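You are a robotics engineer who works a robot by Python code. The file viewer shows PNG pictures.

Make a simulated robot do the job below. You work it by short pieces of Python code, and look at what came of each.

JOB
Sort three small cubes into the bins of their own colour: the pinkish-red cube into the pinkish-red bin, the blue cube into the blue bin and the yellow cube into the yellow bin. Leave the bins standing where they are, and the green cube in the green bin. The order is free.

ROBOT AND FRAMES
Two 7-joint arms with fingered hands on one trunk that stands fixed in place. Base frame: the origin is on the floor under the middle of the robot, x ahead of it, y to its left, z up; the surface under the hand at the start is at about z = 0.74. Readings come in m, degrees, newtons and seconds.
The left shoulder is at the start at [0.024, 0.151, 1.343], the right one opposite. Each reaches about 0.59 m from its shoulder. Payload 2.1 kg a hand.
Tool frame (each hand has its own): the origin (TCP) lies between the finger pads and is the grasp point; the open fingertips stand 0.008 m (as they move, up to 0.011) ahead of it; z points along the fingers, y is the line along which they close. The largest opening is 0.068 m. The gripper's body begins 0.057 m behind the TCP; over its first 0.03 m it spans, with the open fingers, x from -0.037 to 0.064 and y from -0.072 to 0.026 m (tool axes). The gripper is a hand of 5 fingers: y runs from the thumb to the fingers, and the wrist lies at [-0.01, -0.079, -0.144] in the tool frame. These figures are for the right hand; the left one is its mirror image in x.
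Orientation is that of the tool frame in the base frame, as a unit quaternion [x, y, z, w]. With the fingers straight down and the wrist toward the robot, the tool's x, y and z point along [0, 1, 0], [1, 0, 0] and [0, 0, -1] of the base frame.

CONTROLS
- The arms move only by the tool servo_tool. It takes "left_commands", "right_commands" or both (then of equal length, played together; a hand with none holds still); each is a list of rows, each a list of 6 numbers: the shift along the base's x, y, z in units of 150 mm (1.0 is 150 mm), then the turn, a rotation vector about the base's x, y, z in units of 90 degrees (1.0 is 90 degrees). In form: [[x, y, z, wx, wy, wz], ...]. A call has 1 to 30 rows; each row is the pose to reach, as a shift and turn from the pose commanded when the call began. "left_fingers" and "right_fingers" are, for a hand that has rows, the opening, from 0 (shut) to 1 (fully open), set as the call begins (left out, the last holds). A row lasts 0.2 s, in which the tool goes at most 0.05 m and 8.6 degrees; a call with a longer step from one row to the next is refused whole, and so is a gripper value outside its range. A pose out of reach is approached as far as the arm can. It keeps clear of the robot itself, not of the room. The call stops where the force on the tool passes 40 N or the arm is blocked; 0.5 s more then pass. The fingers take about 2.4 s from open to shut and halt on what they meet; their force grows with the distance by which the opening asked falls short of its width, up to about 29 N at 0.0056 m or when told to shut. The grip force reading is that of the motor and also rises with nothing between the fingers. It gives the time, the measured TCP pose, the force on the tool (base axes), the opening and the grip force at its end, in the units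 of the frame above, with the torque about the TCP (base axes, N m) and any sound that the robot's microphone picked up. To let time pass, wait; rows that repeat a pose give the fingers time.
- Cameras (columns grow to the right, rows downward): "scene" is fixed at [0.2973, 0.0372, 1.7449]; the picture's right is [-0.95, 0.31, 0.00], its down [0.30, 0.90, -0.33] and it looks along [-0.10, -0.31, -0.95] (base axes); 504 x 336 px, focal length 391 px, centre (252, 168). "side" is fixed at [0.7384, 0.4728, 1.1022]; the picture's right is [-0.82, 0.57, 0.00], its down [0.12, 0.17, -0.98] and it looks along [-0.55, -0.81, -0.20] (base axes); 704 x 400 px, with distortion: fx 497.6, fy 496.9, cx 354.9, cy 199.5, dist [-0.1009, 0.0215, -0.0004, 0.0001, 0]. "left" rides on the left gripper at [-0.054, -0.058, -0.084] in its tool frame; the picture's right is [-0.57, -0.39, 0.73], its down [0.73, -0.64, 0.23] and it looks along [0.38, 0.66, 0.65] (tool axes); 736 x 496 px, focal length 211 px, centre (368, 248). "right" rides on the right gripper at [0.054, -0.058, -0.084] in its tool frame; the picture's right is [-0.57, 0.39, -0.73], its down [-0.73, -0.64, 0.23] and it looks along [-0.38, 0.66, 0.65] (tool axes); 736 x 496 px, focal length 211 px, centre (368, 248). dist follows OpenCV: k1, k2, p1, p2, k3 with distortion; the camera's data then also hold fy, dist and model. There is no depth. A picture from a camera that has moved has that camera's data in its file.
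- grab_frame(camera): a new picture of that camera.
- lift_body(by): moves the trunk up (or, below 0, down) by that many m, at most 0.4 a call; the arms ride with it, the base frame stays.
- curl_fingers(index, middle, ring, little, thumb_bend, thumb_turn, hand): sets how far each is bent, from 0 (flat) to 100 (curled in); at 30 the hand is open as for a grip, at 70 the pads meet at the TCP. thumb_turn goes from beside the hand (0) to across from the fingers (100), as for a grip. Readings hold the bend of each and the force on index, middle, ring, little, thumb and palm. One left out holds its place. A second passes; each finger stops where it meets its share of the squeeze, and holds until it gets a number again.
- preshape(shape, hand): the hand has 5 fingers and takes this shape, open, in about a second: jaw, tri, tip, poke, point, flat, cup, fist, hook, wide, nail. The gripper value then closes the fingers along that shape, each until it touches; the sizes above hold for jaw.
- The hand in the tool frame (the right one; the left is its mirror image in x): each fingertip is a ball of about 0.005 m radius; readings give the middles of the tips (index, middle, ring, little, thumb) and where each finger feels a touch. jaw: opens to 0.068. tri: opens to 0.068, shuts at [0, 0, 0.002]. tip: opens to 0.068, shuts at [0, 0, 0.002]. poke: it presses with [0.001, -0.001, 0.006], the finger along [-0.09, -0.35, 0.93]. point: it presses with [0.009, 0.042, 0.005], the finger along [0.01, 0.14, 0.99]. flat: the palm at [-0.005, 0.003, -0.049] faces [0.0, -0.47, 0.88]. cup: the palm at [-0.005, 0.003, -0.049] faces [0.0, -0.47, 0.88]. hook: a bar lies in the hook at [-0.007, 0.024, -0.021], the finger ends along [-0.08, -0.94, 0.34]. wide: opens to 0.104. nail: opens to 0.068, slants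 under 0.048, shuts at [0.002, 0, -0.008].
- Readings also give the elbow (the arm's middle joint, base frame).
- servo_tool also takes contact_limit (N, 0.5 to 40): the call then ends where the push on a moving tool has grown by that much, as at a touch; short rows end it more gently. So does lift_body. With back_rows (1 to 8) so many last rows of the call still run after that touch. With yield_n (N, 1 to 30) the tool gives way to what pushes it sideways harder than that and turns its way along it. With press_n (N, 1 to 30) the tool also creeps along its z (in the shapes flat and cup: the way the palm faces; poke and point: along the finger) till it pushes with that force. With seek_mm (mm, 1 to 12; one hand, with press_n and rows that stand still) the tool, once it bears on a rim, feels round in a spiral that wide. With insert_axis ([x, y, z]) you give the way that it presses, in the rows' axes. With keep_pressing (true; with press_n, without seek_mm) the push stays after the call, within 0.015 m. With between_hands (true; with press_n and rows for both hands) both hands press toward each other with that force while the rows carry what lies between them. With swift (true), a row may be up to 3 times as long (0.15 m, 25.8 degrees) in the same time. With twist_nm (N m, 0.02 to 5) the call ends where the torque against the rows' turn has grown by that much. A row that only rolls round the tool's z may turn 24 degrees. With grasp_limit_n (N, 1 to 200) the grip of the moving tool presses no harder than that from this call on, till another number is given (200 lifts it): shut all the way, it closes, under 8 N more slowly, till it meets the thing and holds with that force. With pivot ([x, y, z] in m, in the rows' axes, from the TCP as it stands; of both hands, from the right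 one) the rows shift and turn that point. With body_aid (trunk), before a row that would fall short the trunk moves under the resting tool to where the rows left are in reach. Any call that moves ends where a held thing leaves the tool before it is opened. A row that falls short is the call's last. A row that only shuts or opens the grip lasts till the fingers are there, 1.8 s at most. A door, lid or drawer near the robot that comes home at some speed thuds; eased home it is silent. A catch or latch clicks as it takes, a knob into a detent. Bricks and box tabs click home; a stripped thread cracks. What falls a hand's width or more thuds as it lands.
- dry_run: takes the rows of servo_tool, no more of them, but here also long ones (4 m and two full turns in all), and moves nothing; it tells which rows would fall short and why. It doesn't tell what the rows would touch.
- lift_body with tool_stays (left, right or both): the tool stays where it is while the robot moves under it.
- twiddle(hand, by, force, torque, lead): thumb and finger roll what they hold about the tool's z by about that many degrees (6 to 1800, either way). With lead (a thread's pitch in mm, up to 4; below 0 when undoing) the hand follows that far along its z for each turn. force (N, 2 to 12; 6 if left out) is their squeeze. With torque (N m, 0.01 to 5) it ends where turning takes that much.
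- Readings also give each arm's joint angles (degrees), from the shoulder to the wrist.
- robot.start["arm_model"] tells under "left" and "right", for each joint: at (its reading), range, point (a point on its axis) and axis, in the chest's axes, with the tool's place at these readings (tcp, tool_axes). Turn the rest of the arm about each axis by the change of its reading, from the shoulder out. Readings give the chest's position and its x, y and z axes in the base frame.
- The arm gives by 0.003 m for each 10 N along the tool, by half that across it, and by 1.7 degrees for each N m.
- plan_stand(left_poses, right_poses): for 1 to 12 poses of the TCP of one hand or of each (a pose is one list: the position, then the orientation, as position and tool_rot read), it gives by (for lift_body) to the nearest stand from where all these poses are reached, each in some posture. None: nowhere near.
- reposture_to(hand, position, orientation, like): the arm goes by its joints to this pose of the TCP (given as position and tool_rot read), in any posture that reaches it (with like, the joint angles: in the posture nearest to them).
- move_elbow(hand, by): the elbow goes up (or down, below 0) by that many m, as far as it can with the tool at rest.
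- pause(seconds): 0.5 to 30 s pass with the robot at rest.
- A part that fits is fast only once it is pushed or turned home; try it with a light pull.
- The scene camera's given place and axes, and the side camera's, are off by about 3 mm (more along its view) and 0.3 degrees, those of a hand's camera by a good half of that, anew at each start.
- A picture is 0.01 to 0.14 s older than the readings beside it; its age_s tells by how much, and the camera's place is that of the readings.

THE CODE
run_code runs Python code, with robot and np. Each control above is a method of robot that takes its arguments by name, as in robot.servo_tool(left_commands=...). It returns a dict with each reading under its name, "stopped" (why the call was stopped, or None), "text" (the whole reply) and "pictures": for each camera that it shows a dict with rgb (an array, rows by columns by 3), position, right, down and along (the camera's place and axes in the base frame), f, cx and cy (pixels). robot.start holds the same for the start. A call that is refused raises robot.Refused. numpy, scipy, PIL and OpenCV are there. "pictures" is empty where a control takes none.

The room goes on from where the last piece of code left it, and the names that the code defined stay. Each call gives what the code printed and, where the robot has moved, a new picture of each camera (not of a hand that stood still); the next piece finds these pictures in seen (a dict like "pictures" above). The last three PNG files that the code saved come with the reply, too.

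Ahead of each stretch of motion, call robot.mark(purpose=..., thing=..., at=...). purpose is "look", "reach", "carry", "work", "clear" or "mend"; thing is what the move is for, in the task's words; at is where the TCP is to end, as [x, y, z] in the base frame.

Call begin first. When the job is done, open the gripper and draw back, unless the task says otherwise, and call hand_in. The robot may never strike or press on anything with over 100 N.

Request:
begin()

```text
The code runs in /workdir/runs/start0.
clock: 0.0
left_position: [0.2992, -0.0224, 1.1115]
left_tool_rot: [0.708, 0.707, 0.001, 0.0]
left_wrist_force: [0.6, -1.1, 0.4]
left_moment: [-0.01, 0.03, -0.01]
left_gripper_width: 0.0678
left_gripper_force: 0.2
left_shape: jaw
left_bend: [30.0, 30.0, 30.0, 30.0, 30.0, 97.0]
left_finger forces: [0.0, 0.1, 0.0, 0.0, 0.1, 0.1]
left_fingertips: [[-0.0042, 0.0382, 0.0018], [0.0075, 0.0392, 0.0038], [0.0176, 0.0388, -0.0002], [0.0279, 0.0364, -0.012], [0.0001, -0.0384, 0.0012]]
left_joint angles: [29.4, 5.0, -53.5, 115.7, -4.1, -106.6, 52.4]
left_elbow: [0.1406, 0.1507, 1.1582]
right_position: [0.1994, -0.2245, 1.0698]
right_tool_rot: [0.706, 0.708, -0.001, -0.001]
right_wrist_force: [-0.3, 0.0, -0.6]
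right_moment: [-0.01, 0.0, 0.03]
right_gripper_width: 0.0677
right_gripper_force: 0.1
right_shape: jaw
right_bend: [30.0, 30.0, 30.0, 30.0, 30.0, 97.0]
right_finger forces: [0.0, 0.1, 0.1, 0.0, 0.1, 0.0]
right_fingertips: [[0.004, 0.0381, 0.0021], [-0.0075, 0.0394, 0.0031], [-0.0179, 0.0396, -0.0005], [-0.028, 0.0364, -0.0124], [0.0004, -0.039, 0.0002]]
right_joint angles: [-42.5, 34.6, 18.4, 144.0, 26.2, -65.0, 19.7]
right_elbow: [-0.0796, -0.2819, 1.1988]
trunk travel left (down, up): [-0.582, 0.322]
chest position: [0.0054, -0.0025, 1.3428]
chest axes: [[0.9998, 0.0002, -0.0184], [-0.0002, 1.0, 0.0014], [0.0184, -0.0014, 0.9998]]
at 0 s; pictures: scene, right, left, side
```

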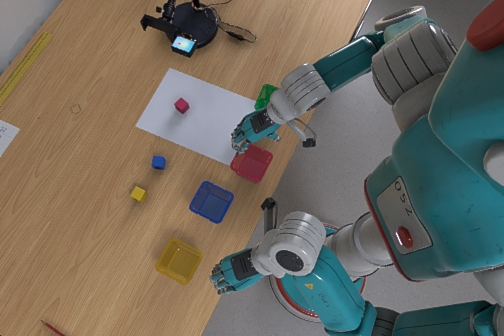

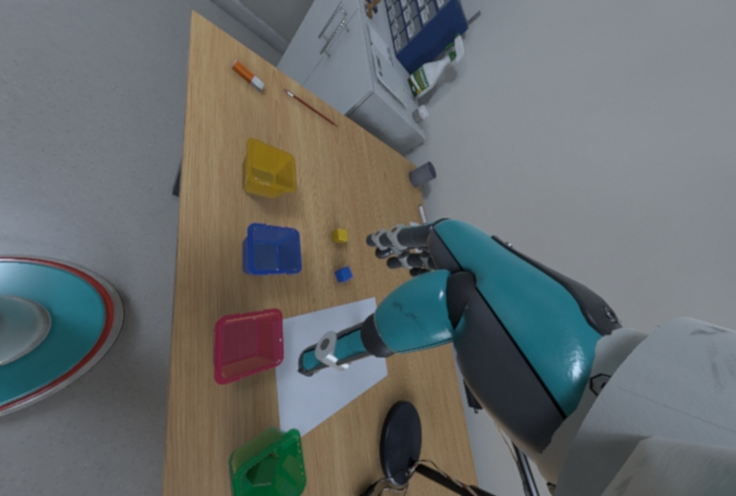

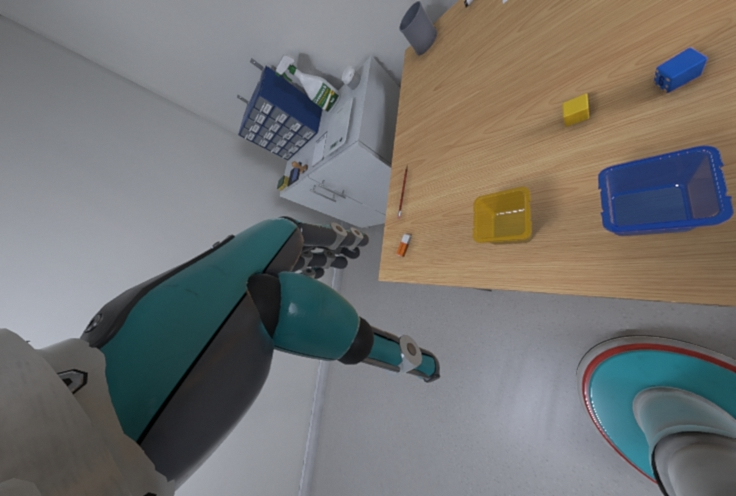

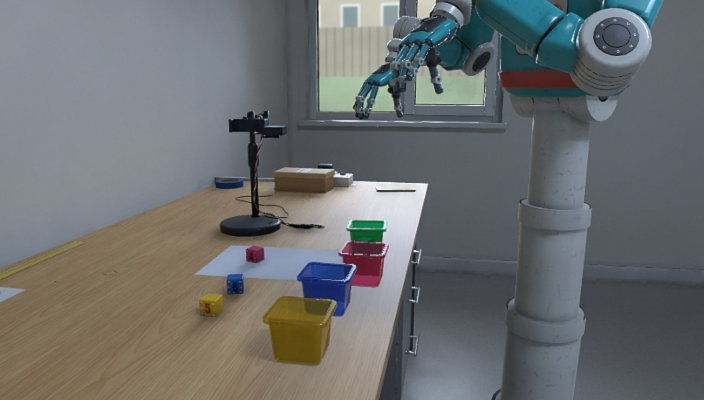

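```python
import cv2, numpy as np
from PIL import Image
P=robot.start['pictures']
for k,v in P.items():
    print(k,{a:(b if a!='rgb' else b.shape) for a,b in v.items()})
print(robot.start.keys())
print(robot.start['arm_model'])
def crop(p,x0,y0,x1,y1,s,name):
    im=p['rgb'][y0:y1,x0:x1]
    im=cv2.resize(im,None,fx=s,fy=s,interpolation=cv2.INTER_CUBIC)
    Image.fromarray(im).save(name)
crop(P['scene'],110,70,310,300,5,'a.png')
crop(P['side'],180,200,420,380,5,'b.png')
crop(P['right'],190,120,440,496,3,'c.png')
```

```text
scene {'position': array([0.2973, 0.0372, 1.7449]), 'right': array([-0.9499,  0.3127,  0.    ]), 'down': array([ 0.2955,  0.8978, -0.3266]), 'along': array([-0.1021, -0.3102, -0.9452]), 'f': 390.7, 'cx': 252.0, 'cy': 168.0, 'age_s': 0.046, 'rgb': (336, 504, 3)}
right {'position': array([ 0.1398, -0.1712,  1.1557]), 'right': array([ 0.3879, -0.5662,  0.7273]), 'down': array([-0.6394, -0.7335, -0.23  ]), 'along': array([ 0.6638, -0.3759, -0.6466]), 'f': 210.9, 'cx': 368.0, 'cy': 248.0, 'age_s': 0.017, 'rgb': (496, 736, 3)}
left {'position': array([ 0.2409, -0.0751,  1.1974]), 'right': array([-0.3868, -0.5663, -0.7277]), 'down': array([-0.6428,  0.7314, -0.2276]), 'along': array([ 0.6612,  0.3798, -0.647 ]), 'f': 210.9, 'cx': 368.0, 'cy': 248.0, 'age_s': 0.045, 'rgb': (496, 736, 3)}
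side {'position': array([0.7384, 0.4728, 1.1022]), 'right': array([-0.8245,  0.5659,  0.    ]), 'down': array([ 0.115 ,  0.1676, -0.9791]), 'along': array([-0.5541, -0.8073, -0.2032]), 'f': 497.6, 'cx': 354.9, 'cy': 199.5, 'fy': 496.9, 'dist': array([-1.009e-01,  2.150e-02, -4.000e-04,  1.000e-04,  0.000e+00]), 'model': 'radial', 'age_s': 0.036, 'rgb': (400, 704, 3)}
dict_keys(['stopped', 'text', 'clock', 'left_position', 'left_tool_rot', 'left_wrist_force', 'left_moment', 'left_gripper_width', 'left_gripper_force', 'left_shape', 'left_bend', 'left_finger forces', 'left_fingertips', 'left_joint angles', 'left_elbow', 'right_position', 'right_tool_rot', 'right_wrist_force', 'right_moment', 'right_gripper_width', 'right_gripper_force', 'right_shape', 'right_bend', 'right_finger forces', 'right_fingertips', 'right_joint angles', 'right_elbow', 'trunk travel left (down, up)', 'chest position', 'chest axes', 'pictures', 'arm_model'])
{'left': {'at': [29.42, 5.01, -53.46, 115.74, -4.08, -106.58, 52.38], 'range': [[-66.0, 170.0], [-23.0, 147.0], [-147.0, 147.0], [2.0, 144.0], [-164.0, 164.0], [-115.0, 115.0], [-172.0, 172.0]], 'point': [[0.0175, 0.0936, 0.0001], [0.0175, 0.1528, 0.0], [0.0497, 0.1584, -0.0568], [0.1387, 0.1513, -0.1834], [0.1744, 0.0955, -0.1628], [0.2134, -0.0084, -0.0823], [0.2473, -0.0084, -0.1256]], 'axis': [[0.0, -1.0, 0.0014], [0.8701, 0.0007, 0.4929], [-0.491, -0.086, 0.8669], [-0.6734, -0.5938, -0.4404], [-0.2845, 0.758, -0.5869], [-0.6232, -0.6115, -0.4876], [-0.617, 0.0013, 0.7869]], 'slides': [False, False, False, False, False, False, False], 'tcp': [0.2954, -0.0185, -0.2246], 'tool_axes': [[-0.0003, 1.0, -0.0018], [0.9998, 0.0003, 0.0192], [0.0192, -0.0018, -0.9998]]}, 'right': {'at': [-42.45, 34.62, 18.37, 144.01, 26.2, -65.05, 19.74], 'range': [[-66.0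, 170.0], [-23.0, 147.0], [-147.0, 147.0], [2.0, 144.0], [-164.0, 164.0], [-115.0, 115.0], [-172.0, 172.0]], 'point': [[0.0175, -0.0897, 0.0003], [0.0175, -0.1489, 0.0004], [-0.0188, -0.1862, -0.0394], [-0.0827, -0.2798, -0.1451], [-0.014, -0.2738, -0.152], [0.1137, -0.2316, -0.1255], [0.1476, -0.2317, -0.1687]], 'axis': [[0.0, -1.0, 0.0014], [-0.7391, 0.001, 0.6736], [-0.5543, -0.569, -0.6074], [0.1302, -0.7801, 0.612], [0.9316, 0.3076, 0.1938], [0.2667, -0.9405, 0.2106], [0.617, -0.0012, -0.787]], 'slides': [False, False, False, False, False, False, False], 'tcp': [0.1956, -0.222, -0.2678], 'tool_axes': [[-0.001, 1.0, -0.0024], [0.9998, 0.0011, 0.0191], [0.0191, -0.0024, -0.9998]]}}
at 0 s; pictures: a.png, b.png, c.png
```

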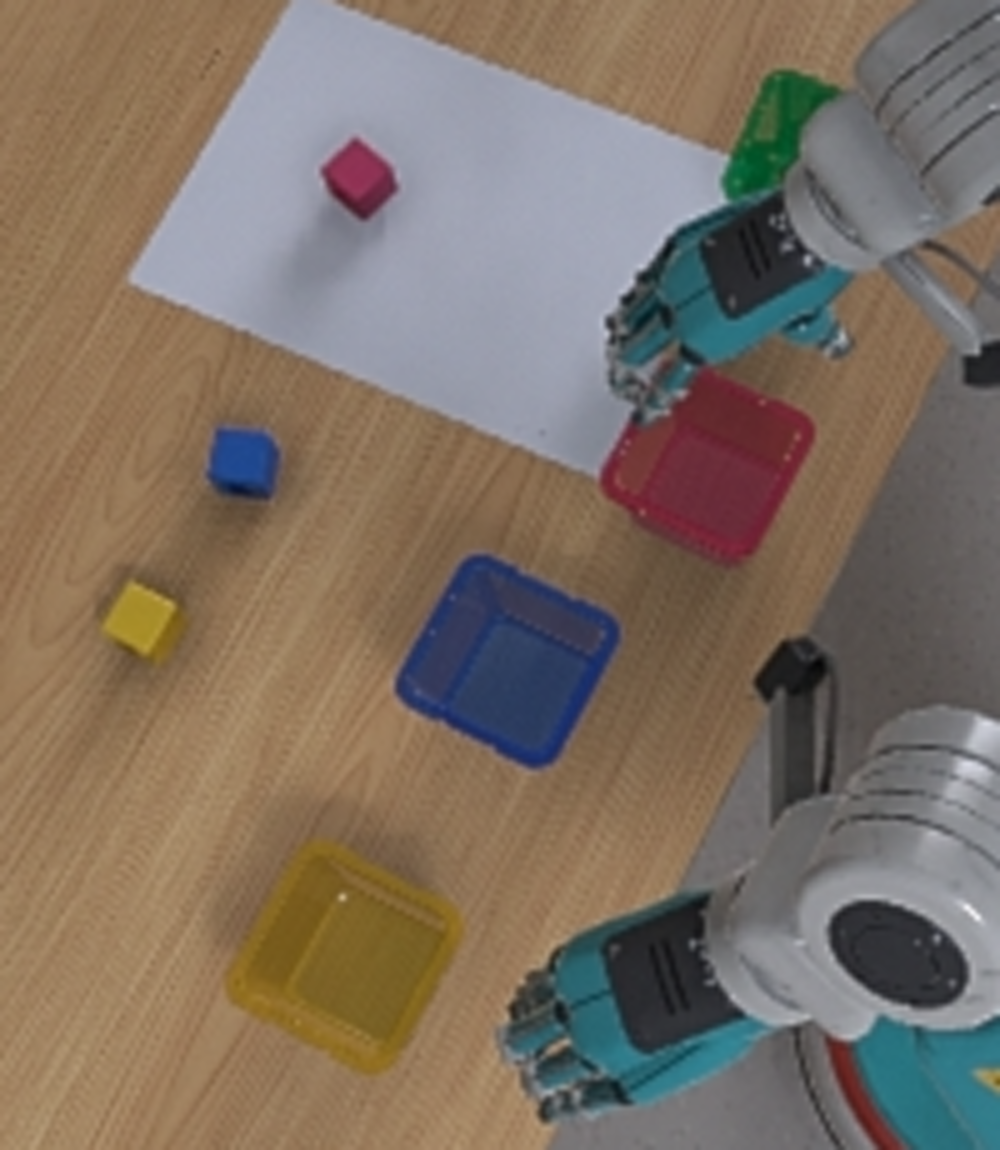

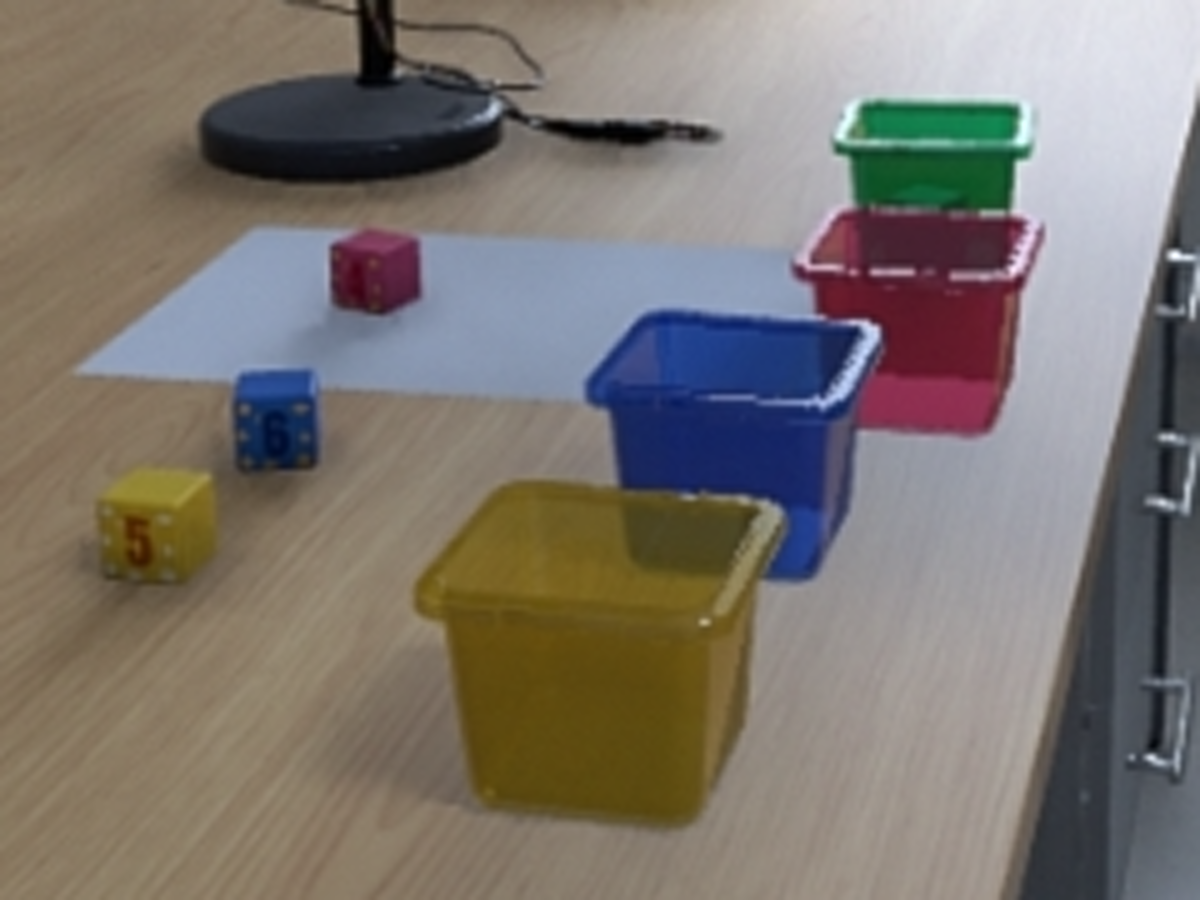

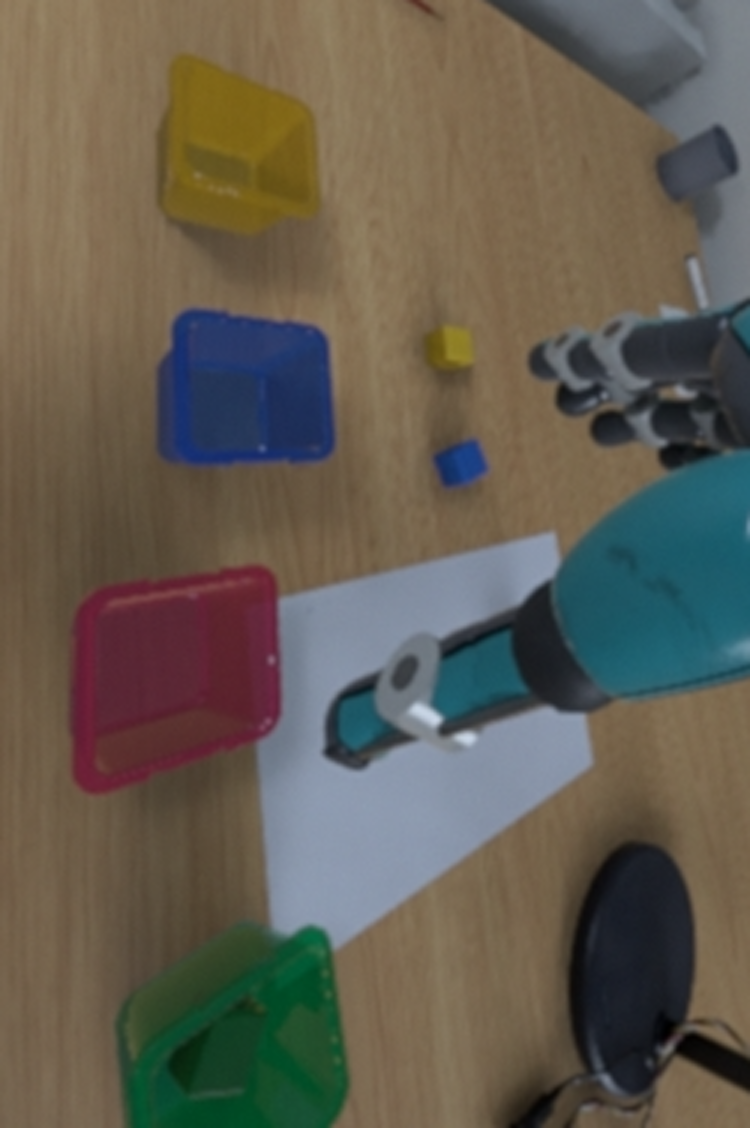

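```python
from scipy.spatial.transform import Rotation as Rot
from scipy.optimize import least_squares
def Kd(p):
    K=np.array([[p['f'],0,p['cx']],[0,p.get('fy',p['f']),p['cy']],[0,0,1.]])
    return K,np.array(p.get('dist',np.zeros(5)),float)
def ray(p,u,v):
    K,d=Kd(p)
    x,y=cv2.undistortPoints(np.array([[[u,v]]],float),K,d)[0,0]
    r=x*np.array(p['right'])+y*np.array(p['down'])+np.array(p['along'])
    return np.array(p['position']),r/np.linalg.norm(r)
def proj(p,X):
    X=np.atleast_2d(X)-p['position']
    c=np.stack([X@p['right'],X@p['down'],X@p['along']],1)
    K,d=Kd(p)
    return cv2.projectPoints(c,np.zeros(3),np.zeros(3),K,d)[0][:,0]
def onz(p,u,v,z):
    o,r=ray(p,u,v); return o+r*(z-o[2])/r[2]
def tri(obs):
    A=np.zeros((3,3));b=np.zeros(3);rs=[]
    for p,u,v in obs:
        o,r=ray(p,u,v);M=np.eye(3)-np.outer(r,r);A+=M;b+=M@o;rs.append((o,M))
    X=np.linalg.solve(A,b)
    return X.round(4),[round(float(np.linalg.norm(M@(X-o))),4) for o,M in rs]
def avg(cam,n=6):
    fs=[robot.grab_frame(camera=cam)['pictures'][cam] for _ in range(n)]
    p=dict(fs[-1]);p['rgb']=np.mean([f['rgb'] for f in fs],0).round().astype(np.uint8);return p
A={c:avg(c) for c in ['scene','side','left','right']}
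sc=lambda x,y:(A['scene'],110+x/5,70+y/5)
sd=lambda x,y:(A['side'],180+x/5,200+y/5)
rt=lambda x,y:(A['right'],190+x/3,120+y/3)
print('red top',tri([sc(357,172),sd(375,241)]))
print('blue top',tri([sc(240,456),sd(276,384)]))
print('yel top',tri([sc(141,619),sd(156,486)]))
print('ybin',tri([sc(346,957),sd(605,545)]))
print('bbin',tri([sc(508,661),sd(737,357)]))
print('rbin',tri([sc(708,460),sd(920,243)]))
def mosaic(items,name,r=18,s=12):
    ims=[]
    for row in items:
        rr=[]
        for p,u,v in row:
            u=int(u);v=int(v)
            im=cv2.copyMakeBorder(p['rgb'],60,60,60,60,cv2.BORDER_CONSTANT)[v+60-r:v+60+r,u+60-r:u+60+r]
            rr.append(cv2.resize(im,None,fx=s,fy=s,interpolation=cv2.INTER_CUBIC))
            print(u-r,v-r,end=' | ')
        print()
        ims.append(np.hstack(rr))
    Image.fromarray(np.vstack(ims)).save(name)
mosaic([[sc(357,172),sc(240,456),sc(141,619)],[sd(375,271),sd(276,420),sd(156,526)]],'a.png')
crop(A['left'],540,30,736,250,5,'b.png')
```

```text
red top (array([ 0.3222, -0.5235,  0.7715]), [0.0018, 0.0018])
blue top (array([ 0.4247, -0.3799,  0.7701]), [0.0017, 0.0017])
yel top (array([ 0.495 , -0.3088,  0.7699]), [0.0021, 0.0021])
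ybin (array([ 0.4319, -0.1045,  0.8096]), [0.0019, 0.0019])
bbin (array([ 0.3197, -0.2175,  0.8089]), [0.0016, 0.0016])
rbin (array([ 0.1935, -0.2865,  0.8096]), [0.0017, 0.0017])
163 86 | 140 143 | 120 175 | 
237 236 | 217 266 | 193 287 |
at 0 s; pictures: a.png, b.png
```

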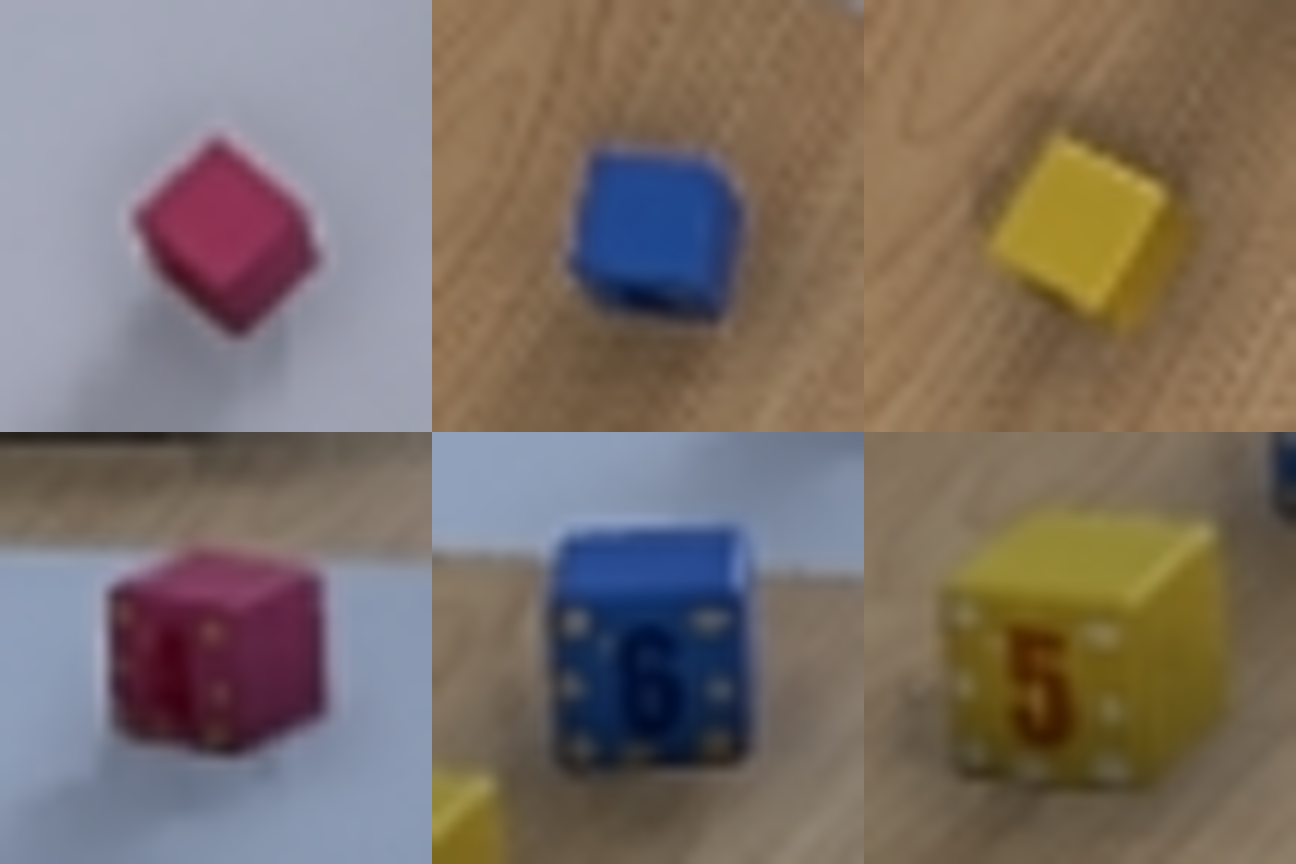

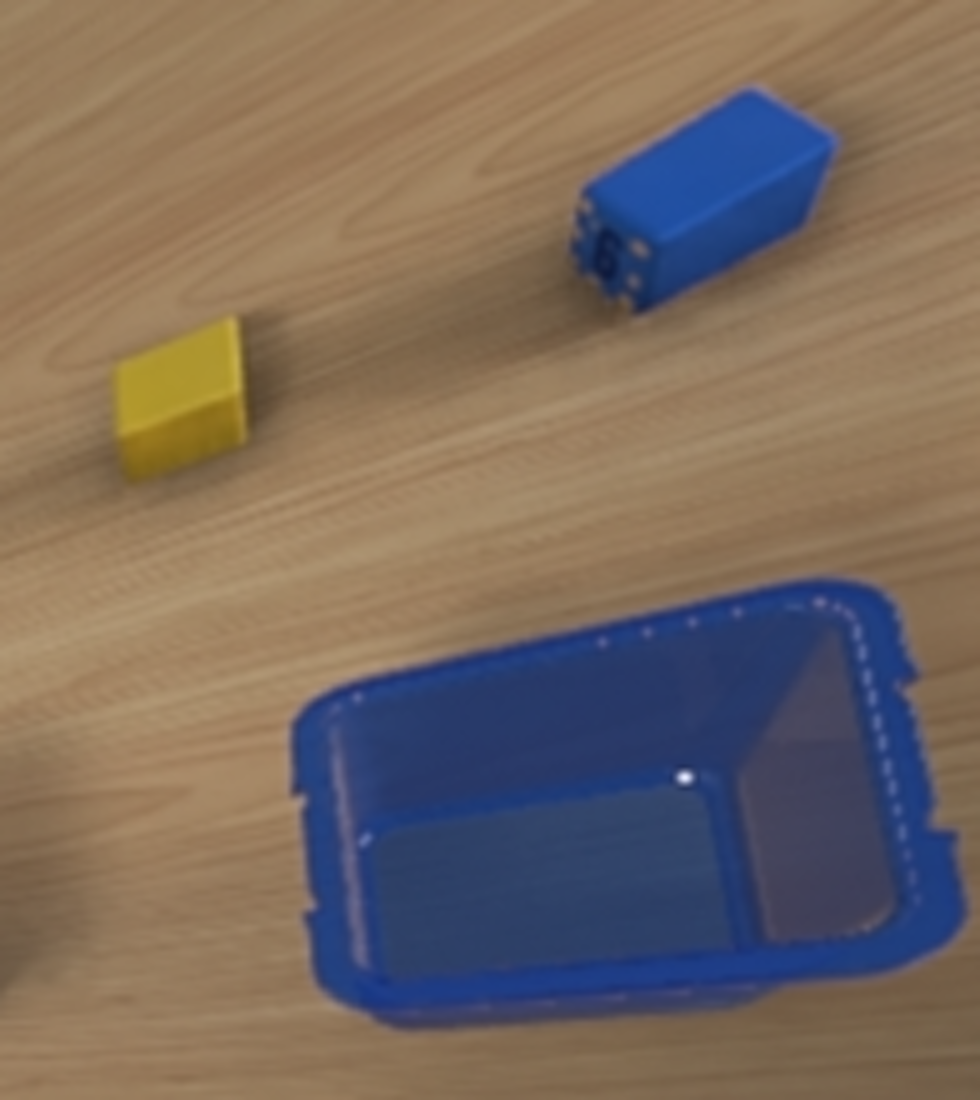

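```python
def m(x0,y0,ox,oy,pts,s=12): return [(x0+(x-ox)/s,y0+(y-oy)/s) for x,y in pts]
obs={'red':[('scene',1,m(163,86,0,0,[(218,135),(298,203),(215,285),(133,217)])),('scene',0,m(163,86,0,0,[(322,262),(240,338)])),
 ('side',1,m(237,236,0,432,[(105,592),(228,605),(325,565),(200,548)])),('side',0,m(237,236,0,432,[(112,735),(232,757),(328,712)]))],
'blue':[('scene',1,m(140,143,432,0,[(592,148),(718,157),(700,275),(573,265)])),('scene',0,m(140,143,432,0,[(722,322),(745,200)])),
 ('side',1,m(217,266,432,432,[(552,603),(742,598),(748,525),(565,530)])),('side',0,m(217,266,432,432,[(555,772),(748,765)])),
 ('left',1,m(540,30,0,0,[(582,190),(752,87),(840,140),(660,240)],5)),('left',0,m(540,30,0,0,[(570,265),(640,315),(805,222)],5))],
'yellow':[('scene',1,m(120,175,864,0,[(1060,130),(1170,190),(1095,312),(985,250)])),
 ('side',1,m(193,287,864,432,[(940,590),(1135,605),(1222,522),(1040,510)])),('side',0,m(193,287,864,432,[(950,775),(1140,790),(1230,695)])),
 ('left',1,m(540,30,0,0,[(113,367),(238,315),(243,392),(118,437)],5)),('left',0,m(540,30,0,0,[(128,482),(248,440)],5))]}
def corners(x,y,yaw,s,z):
    a=np.radians(yaw)+np.pi/4+np.arange(4)*np.pi/2
    return np.stack([x+s/2**.5*np.cos(a),y+s/2**.5*np.sin(a),np.full(4,z)],1)
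init={'red':(.3222,-.5235),'blue':(.4247,-.3799),'yellow':(.495,-.3088)}
for k in obs:
    pts=np.array([onz(A['scene'],u,v,.77) for u,v in obs[k][0][2]]);d=np.roll(pts,-1,0)-pts
    print(k,pts.mean(0).round(4),np.linalg.norm(d,axis=1).round(4),(np.degrees(np.arctan2(d[:,1],d[:,0]))%90).round(1))
def adj(p,e):
    q=dict(p);R=Rot.from_rotvec(e[3:]).as_matrix();q['position']=p['position']+e[:3]
    for a in['right','down','along']:q[a]=R@p[a]
    return q
cams=['scene','side','left']
def res(v):
    C={c:adj(A[c],v[11+6*i:17+6*i]) for i,c in enumerate(cams)}
    r=[]
    for i,k in enumerate(obs):
        for c,t,pts in obs[k]:
            pr=proj(C[c],corners(*v[3*i:3*i+3],v[9],v[10]+t*v[9]))
            for q in pts:
                d=pr-q;r+=list(d[np.argmin((d**2).sum(1))]/0.5)
    for i,c in enumerate(cams):
        f=.6 if c=='left' else 1
        r+=list(v[11+6*i:14+6*i]/(.0025*f))+list(v[14+6*i:17+6*i]/(.004*f))
    return np.array(r)
v0=np.r_[.3222,-.5235,30,.4247,-.3799,68,.495,-.3088,42,.028,.742,np.zeros(18)]
s=least_squares(res,v0,x_scale=np.r_[[.001,.001,1]*3,.001,.001,np.full(18,.001)]);print(s.x.round(4),s.cost)
CA={c:adj(A[c],s.x[11+6*i:17+6*i]) for i,c in enumerate(cams)}
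fit0=s.x.copy()
for k,pts in {'y':[(313,832),(472,915),(382,1083),(220,992)],'b':[(472,547),(628,622),(545,777),(388,695)],'r':[(675,352),(823,420),(742,570),(593,490)]}.items():
    pts=np.array([onz(CA['scene'],110+x/5,70+y/5,.808) for x,y in pts]);d=np.roll(pts,-1,0)-pts
    print(k,pts.mean(0).round(4),np.linalg.norm(d,axis=1).round(4),(np.degrees(np.arctan2(d[:,1],d[:,0]))%90).round(1))
crop(A['scene'],120,0,290,120,6,'a.png')
crop(A['side'],200,90,340,250,6,'b.png')
crop(A['side'],330,0,670,170,4,'c.png')
```

```text
red [ 0.3211 -0.5264  0.77  ] [0.0267 0.028  0.0268 0.0285] [29.5 31.5 30.5 31.1]
blue [ 0.4232 -0.3808  0.77  ] [0.0283 0.0279 0.0283 0.0277] [67.4 67.8 67.  67.8]
yellow [ 0.4937 -0.3092  0.77  ] [0.0284 0.0303 0.0284 0.03  ] [43.5 45.  43.  45.1]
[ 3.20800e-01 -5.31200e-01  2.97461e+01  4.24300e-01 -3.84300e-01
  6.56035e+01  4.95300e-01 -3.13000e-01  4.48818e+01  2.87000e-02
  7.38600e-01  2.00000e-04 -1.00000e-04  1.10000e-03 -1.50000e-03
 -9.00000e-04 -1.80000e-03 -6.00000e-04 -4.00000e-04  4.00000e-04
  2.50000e-03 -2.00000e-04  1.00000e-04  1.00000e-04  2.00000e-04
 -5.00000e-04  1.00000e-03  2.00000e-04  5.00000e-04] 25.514342092937152
y [ 0.4309 -0.1068  0.808 ] [0.0871 0.0852 0.0879 0.0838] [45.  44.9 44.1 44.4]
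b [ 0.3187 -0.2196  0.808 ] [0.0882 0.0868 0.088  0.0851] [45.4 44.9 44.3 45. ]
r [ 0.1916 -0.2894  0.808 ] [0.0853 0.0909 0.0866 0.0865] [45.2 44.1 42.3 43.2]
at 0 s; pictures: a.png, b.png, c.png
```

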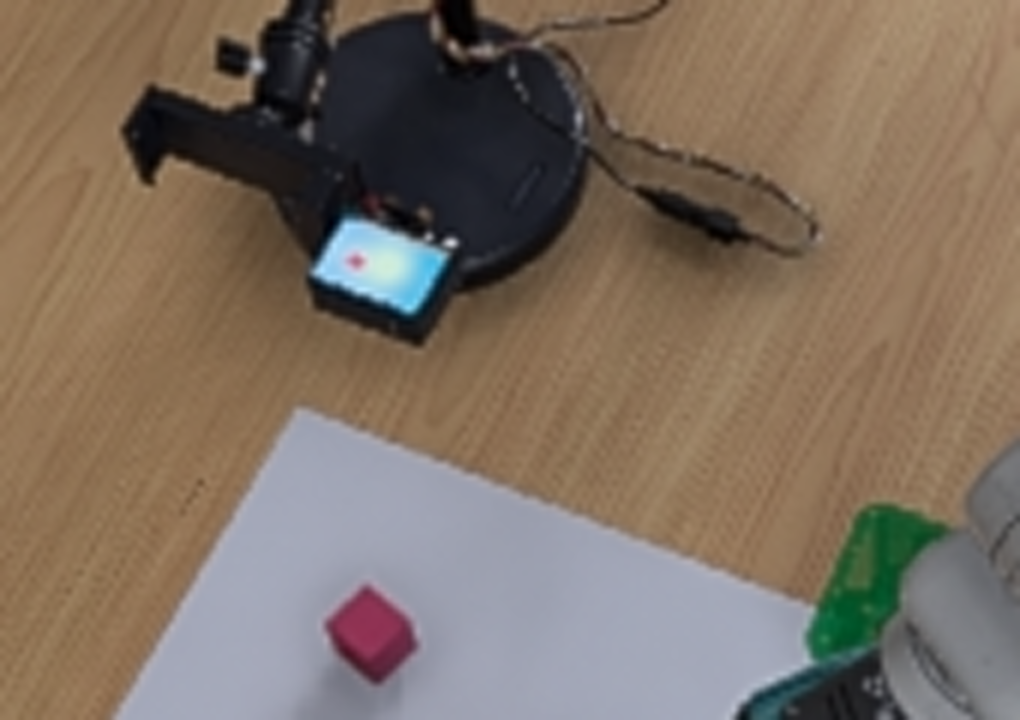

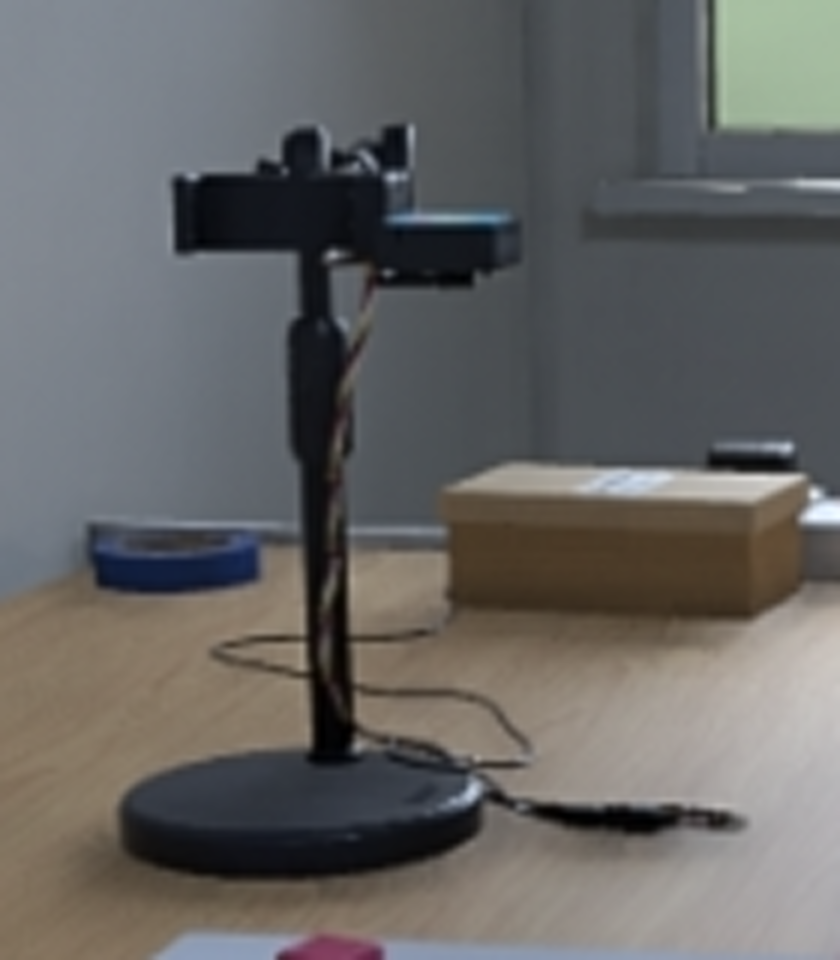

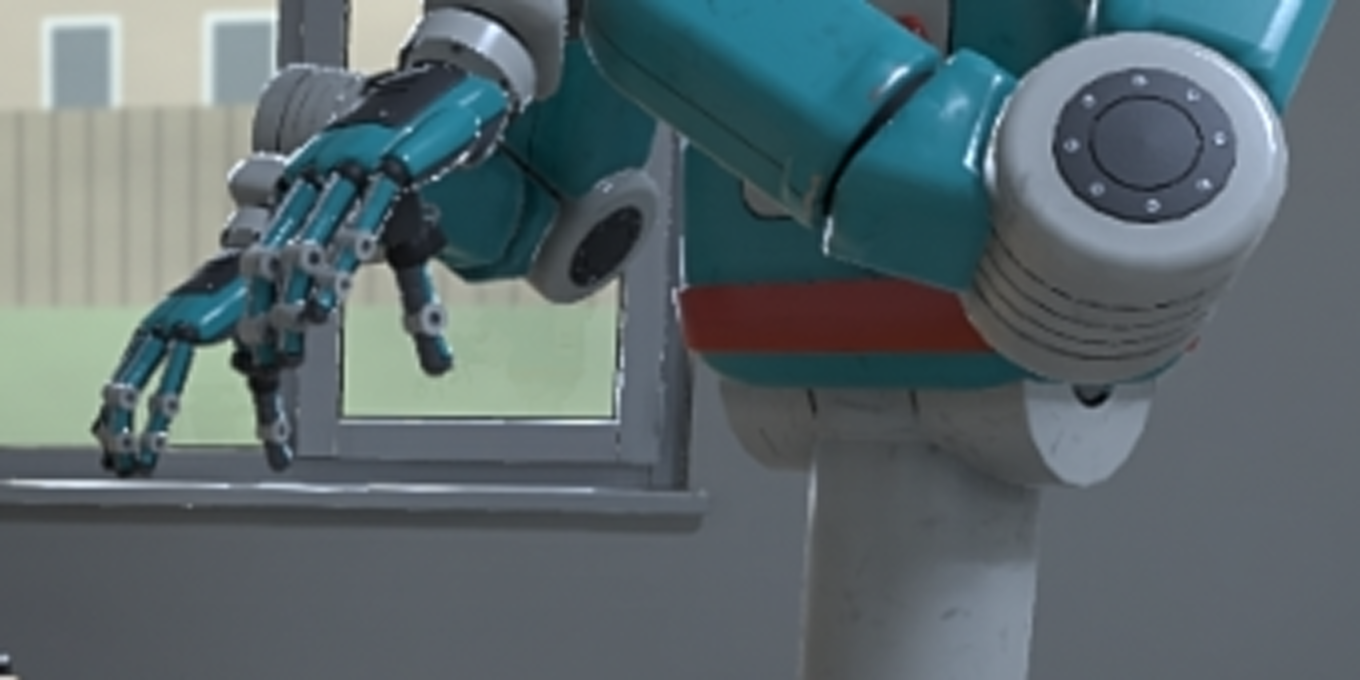

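```python
print('display',tri([(CA['scene'],120+382/6,265/6),(CA['side'],200+450/6,90+217/6)]))
print('display corner',tri([(CA['scene'],120+415/6,322/6),(CA['side'],200+495/6,90+228/6)]))
print('clamp end',tri([(CA['scene'],120+128/6,135/6),(CA['side'],200+178/6,90+178/6)]))
e1=onz(CA['scene'],110+550/5,70+1150/5,.739);e2=onz(CA['scene'],110+945/5,70+350/5,.739)
d=(e2-e1)/np.linalg.norm(e2-e1);print('edge',e1,e2,np.cross(d,e1)[2])
print('green',onz(CA['side'],180+935/5,200+122/5,.808))
def Rt(yaw,tilt=0,roll=0):
    R0=np.array([[0,1,0],[1,0,0],[0,0,-1.]]).T
    return Rot.from_euler('z',yaw,degrees=True)*Rot.from_euler('y',-tilt,degrees=True)*Rot.from_euler('x',roll,degrees=True)*Rot.from_matrix(R0)
def pose(p,*a): return [float(x) for x in list(p)+list(Rt(*a).as_quat())]
for name,p,yaw in [('y',(.495,-.313,.753),-45),('y',(.495,-.313,.753),45),('b',(.424,-.384,.753),-23),('r',(.321,-.531,.753),-60),('yb',(.431,-.107,.77),45),('yb',(.431,-.107,.77),0),('yb',(.431,-.107,.77),-45),('bb',(.319,-.22,.77),-45),('bb',(.319,-.22,.77),0),('rb',(.192,-.289,.77),-45)]:
    for t in [0,10,20]:
        r=robot.plan_stand(right_poses=[pose(p,yaw,t)])
        print(name,yaw,t,r['text'])
```

```text
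display (array([ 0.272 , -0.5103,  1.0384]), [0.0003, 0.0003])
display corner (array([ 0.2668, -0.4852,  1.0356]), [0.0005, 0.0005])
clamp end (array([ 0.3454, -0.5832,  1.0517]), [0.0004, 0.0004])
edge [0.37042547 0.00447149 0.739     ] [ 0.03817365 -0.3321064   0.739     ] 0.2604777405832472
green [ 0.07966267 -0.4363279   0.808     ]
y -45 0 by: -0.5
y -45 10 by: -0.5
y -45 20 by: -0.5
y 45 0 by: None
y 45 10 by: None
y 45 20 by: None
b -23 0 by: -0.5
b -23 10 by: -0.4
b -23 20 by: -0.4
r -60 0 by: -0.5
r -60 10 by: -0.5
r -60 20 by: -0.5
yb 45 0 by: -0.4
yb 45 10 by: -0.4
yb 45 20 by: -0.4
yb 0 0 by: -0.3
yb 0 10 by: -0.3
yb 0 20 by: -0.3
yb -45 0 by: -0.4
yb -45 10 by: -0.4
yb -45 20 by: None
bb -45 0 by: -0.2
bb -45 10 by: -0.2
bb -45 20 by: -0.2
bb 0 0 by: -0.2
bb 0 10 by: -0.2
bb 0 20 by: -0.2
rb -45 0 by: -0.2
rb -45 10 by: -0.2
rb -45 20 by: -0.2
at 0 s; pictures: scene, side
```

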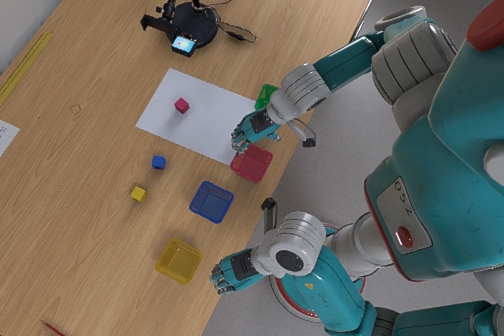

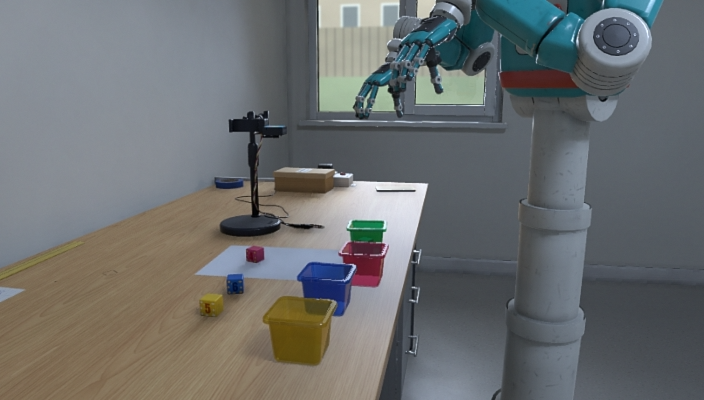

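```python
AM=robot.start['arm_model']
st=robot.start
def fk(q,hand='right',cp=None,ca=None):
    M=AM[hand];R=np.eye(3);t=np.zeros(3);pts=[];axs=[]
    for i in range(7):
        p=np.array(M['point'][i]);a=np.array(M['axis'][i]);a=a/np.linalg.norm(a)
        pts.append(R@p+t);axs.append(R@a)
        Ri=Rot.from_rotvec(a*np.radians(q[i]-M['at'][i])).as_matrix()
        t=R@(p-Ri@p)+t;R=R@Ri
    pts.append(R@np.array(M['tcp'])+t)
    T=R@np.array(M['tool_axes']).T
    C=np.array(st['chest axes'] if ca is None else ca).T;cp=np.array(st['chest position'] if cp is None else cp)
    return np.array(pts)@C.T+cp,C@T,np.array(axs)@C.T
pts,T,ax=fk(st['right_joint angles']);print(pts.round(3),T.round(3))
def ik(p,R,dz,q0,ez=None,hand='right'):
    cp=np.array(robot.start['chest position'])+[0,0,dz]
    lo,hi=np.array(AM[hand]['range']).T
    def f(q):
        pts,T,_=fk(q,hand,cp)
        r=list((pts[-1]-p)*1000)+list(Rot.from_matrix(T@R.as_matrix().T).as_rotvec()*200)+list((q-q0)*0.003)
        if ez is not None:r.append((pts[3,2]-ez)*30)
        return r
    s=least_squares(f,np.clip(q0,lo+.01,hi-.01),bounds=(lo,hi))
    pts,T,_=fk(s.x,hand,cp)
    return s.x,pts,np.linalg.norm(pts[-1]-p)
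def rows_to(p0,R0,way,step=0.04,ang=7.5):
    rows=[];pa=np.array(p0);Ra=R0
    for pb,Rb in way:
        pb=np.array(pb);rv=(Rb*Ra.inv()).as_rotvec()
        n=int(max(1,np.ceil(np.linalg.norm(pb-pa)/step),np.ceil(np.degrees(np.linalg.norm(rv))/ang)))
        for i in range(1,n+1):
            p=pa+(pb-pa)*i/n;R=Rot.from_rotvec(rv*i/n)*Ra
            rows.append([float(x) for x in list((p-p0)/.15)+list((R*R0.inv()).as_rotvec()/(np.pi/2))])
        pa,Ra=pb,Rb
    return rows
p0=np.array(st['right_position']);R0=Rot.from_quat(st['right_tool_rot'])
for dz in[.33,.36,.39]:
  for a in [(-45,10,0),(-45,10,10),(-45,10,-10),(-45,15,10)]:
    r=robot.dry_run(right_commands=rows_to(p0,R0,[((.495,-.313,.757+dz),Rt(*a))]))
    q,pts,e=ik(np.array((.495,-.313,.757)),Rt(*a),-dz,np.array([50,30,0,50,0,-30,0.]))
    print(dz,a,r['text'],'\n    ',q.round(),pts[3].round(3),pts[5].round(3),round(e,4))
print(r.keys())
```

```text
[[ 0.023 -0.092  1.343]
 [ 0.023 -0.151  1.343]
 [-0.014 -0.189  1.304]
 [-0.08  -0.282  1.199]
 [-0.011 -0.276  1.191]
 [ 0.117 -0.234  1.215]
 [ 0.15  -0.234  1.171]
 [ 0.196 -0.224  1.071]] [[-0.001  1.     0.001]
 [ 1.     0.001 -0.001]
 [-0.001  0.001 -1.   ]]
0.33 (-45, 10, 0) every row is in reach
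right fingertips at the last pose, as now bent (base frame): [[0.523, -0.336, 1.093], [0.516, -0.345, 1.092], [0.508, -0.352, 1.095], [0.498, -0.357, 1.107], [0.466, -0.285, 1.081]] 
     [ 66.  14. -10.  14. -20. -43.  52.] [ 0.227 -0.201  0.946] [ 0.415 -0.247  0.885] 0.0004
0.33 (-45, 10, 10) every row is in reach
right fingertips at the last pose, as now bent (base frame): [[0.523, -0.336, 1.094], [0.516, -0.345, 1.091], [0.508, -0.353, 1.092], [0.497, -0.358, 1.102], [0.466, -0.285, 1.081]] 
     [ 53.  15.   6.  38. -15. -47.  40.] [ 0.204 -0.21   0.902] [ 0.398 -0.265  0.881] 0.0
0.33 (-45, 10, -10) right hand would fall short: row 8 (row 8: the arm is stretched; short by 0.01 m and 2.0 degrees; the last pose is in reach with the trunk moved by -0.05 m; with body_aid the robot looks for a place from which the rows are in reach)
right fingertips at the last pose, as now bent (base frame): [[0.523, -0.337, 1.093], [0.515, -0.345, 1.094], [0.507, -0.352, 1.098], [0.499, -0.354, 1.111], [0.466, -0.286, 1.081]] 
     [ 67.  13. -23.  14. -18. -50.  55.] [ 0.229 -0.192  0.947] [ 0.419 -0.229  0.886] 0.0101
0.33 (-45, 15, 10) every row is in reach
right fingertips at the last pose, as now bent (base frame): [[0.522, -0.336, 1.097], [0.516, -0.344, 1.095], [0.508, -0.352, 1.096], [0.496, -0.357, 1.105], [0.467, -0.286, 1.077]] 
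     [ 48.  13.   8.  44. -20. -44.  42.] [ 0.195 -0.205  0.887] [ 0.391 -0.258  0.872] 0.0
0.36 (-45, 10, 0) every row is in reach
right fingertips at the last pose, as now bent (base frame): [[0.523, -0.336, 1.123], [0.516, -0.345, 1.122], [0.508, -0.352, 1.125], [0.498, -0.357, 1.137], [0.466, -0.285, 1.111]] 
     [ 59.  15.  -2.  36. -20. -57.  42.] [ 0.217 -0.205  0.894] [ 0.415 -0.247  0.885] 0.0
0.36 (-45, 10, 10) every row is in reach
right fingertips at the last pose, as now bent (base frame): [[0.523, -0.336, 1.124], [0.516, -0.345, 1.121], [0.508, -0.353, 1.122], [0.497, -0.358, 1.132], [0.466, -0.285, 1.111]] 
     [ 52.  15.   7.  47. -13. -55.  36.] [ 0.203 -0.21   0.871] [ 0.398 -0.265  0.881] 0.0
0.36 (-45, 10, -10) right hand would fall short: row 8 (row 8: the arm is stretched; short by 0.004 m and 1.0 degrees; the last pose is in reach with the trunk moved by -0.05 m; with body_aid the robot looks for a place from which the rows are in reach)
right fingertips at the last pose, as now bent (base frame): [[0.523, -0.337, 1.123], [0.515, -0.345, 1.124], [0.507, -0.352, 1.128], [0.499, -0.354, 1.141], [0.466, -0.286, 1.111]] 
     [ 71.  13. -22.  14. -17. -54.  51.] [ 0.233 -0.192  0.932] [ 0.427 -0.229  0.885] 0.0042
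0.36 (-45, 15, 10) every row is in reach
right fingertips at the last pose, as now bent (base frame): [[0.522, -0.336, 1.127], [0.516, -0.344, 1.125], [0.508, -0.352, 1.126], [0.496, -0.357, 1.135], [0.467, -0.286, 1.107]] 
     [ 48.  13.   8.  53. -18. -52.  38.] [ 0.195 -0.205  0.857] [ 0.391 -0.258  0.872] 0.0
0.39 (-45, 10, 0) every row is in reach
right fingertips at the last pose, as now bent (base frame): [[0.523, -0.336, 1.153], [0.516, -0.345, 1.152], [0.508, -0.352, 1.155], [0.498, -0.357, 1.167], [0.466, -0.285, 1.141]] 
     [ 60.  15.  -0.  43. -19. -64.  38.] [ 0.217 -0.206  0.865] [ 0.415 -0.247  0.885] 0.0
0.39 (-45, 10, 10) every row is in reach
right fingertips at the last pose, as now bent (base frame): [[0.523, -0.336, 1.154], [0.516, -0.345, 1.151], [0.508, -0.353, 1.152], [0.497, -0.358, 1.162], [0.466, -0.285, 1.141]] 
     [ 54.  15.   7.  53. -12. -62.  34.] [ 0.205 -0.211  0.846] [ 0.398 -0.265  0.881] 0.0
0.39 (-45, 10, -10) every row is in reach
right fingertips at the last pose, as now bent (base frame): [[0.523, -0.337, 1.153], [0.515, -0.345, 1.154], [0.507, -0.352, 1.158], [0.499, -0.354, 1.171], [0.466, -0.286, 1.141]] 
     [ 74.  12. -14.  15. -23. -58.  46.] [ 0.236 -0.193  0.915] [ 0.433 -0.229  0.884] 0.0
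0.39 (-45, 15, 10) every row is in reach
right fingertips at the last pose, as now bent (base frame): [[0.522, -0.336, 1.157], [0.516, -0.344, 1.155], [0.508, -0.352, 1.156], [0.496, -0.357, 1.165], [0.467, -0.286, 1.137]] 
     [ 50.  14.   8.  58. -16. -59.  35.] [ 0.198 -0.206  0.832] [ 0.391 -0.258  0.872] 0.0
dict_keys(['stopped', 'text', 'every row is in reach', 'right fingertips at the last pose, as now bent (base frame)', 'pictures'])
at 0 s; pictures: scene, side
```

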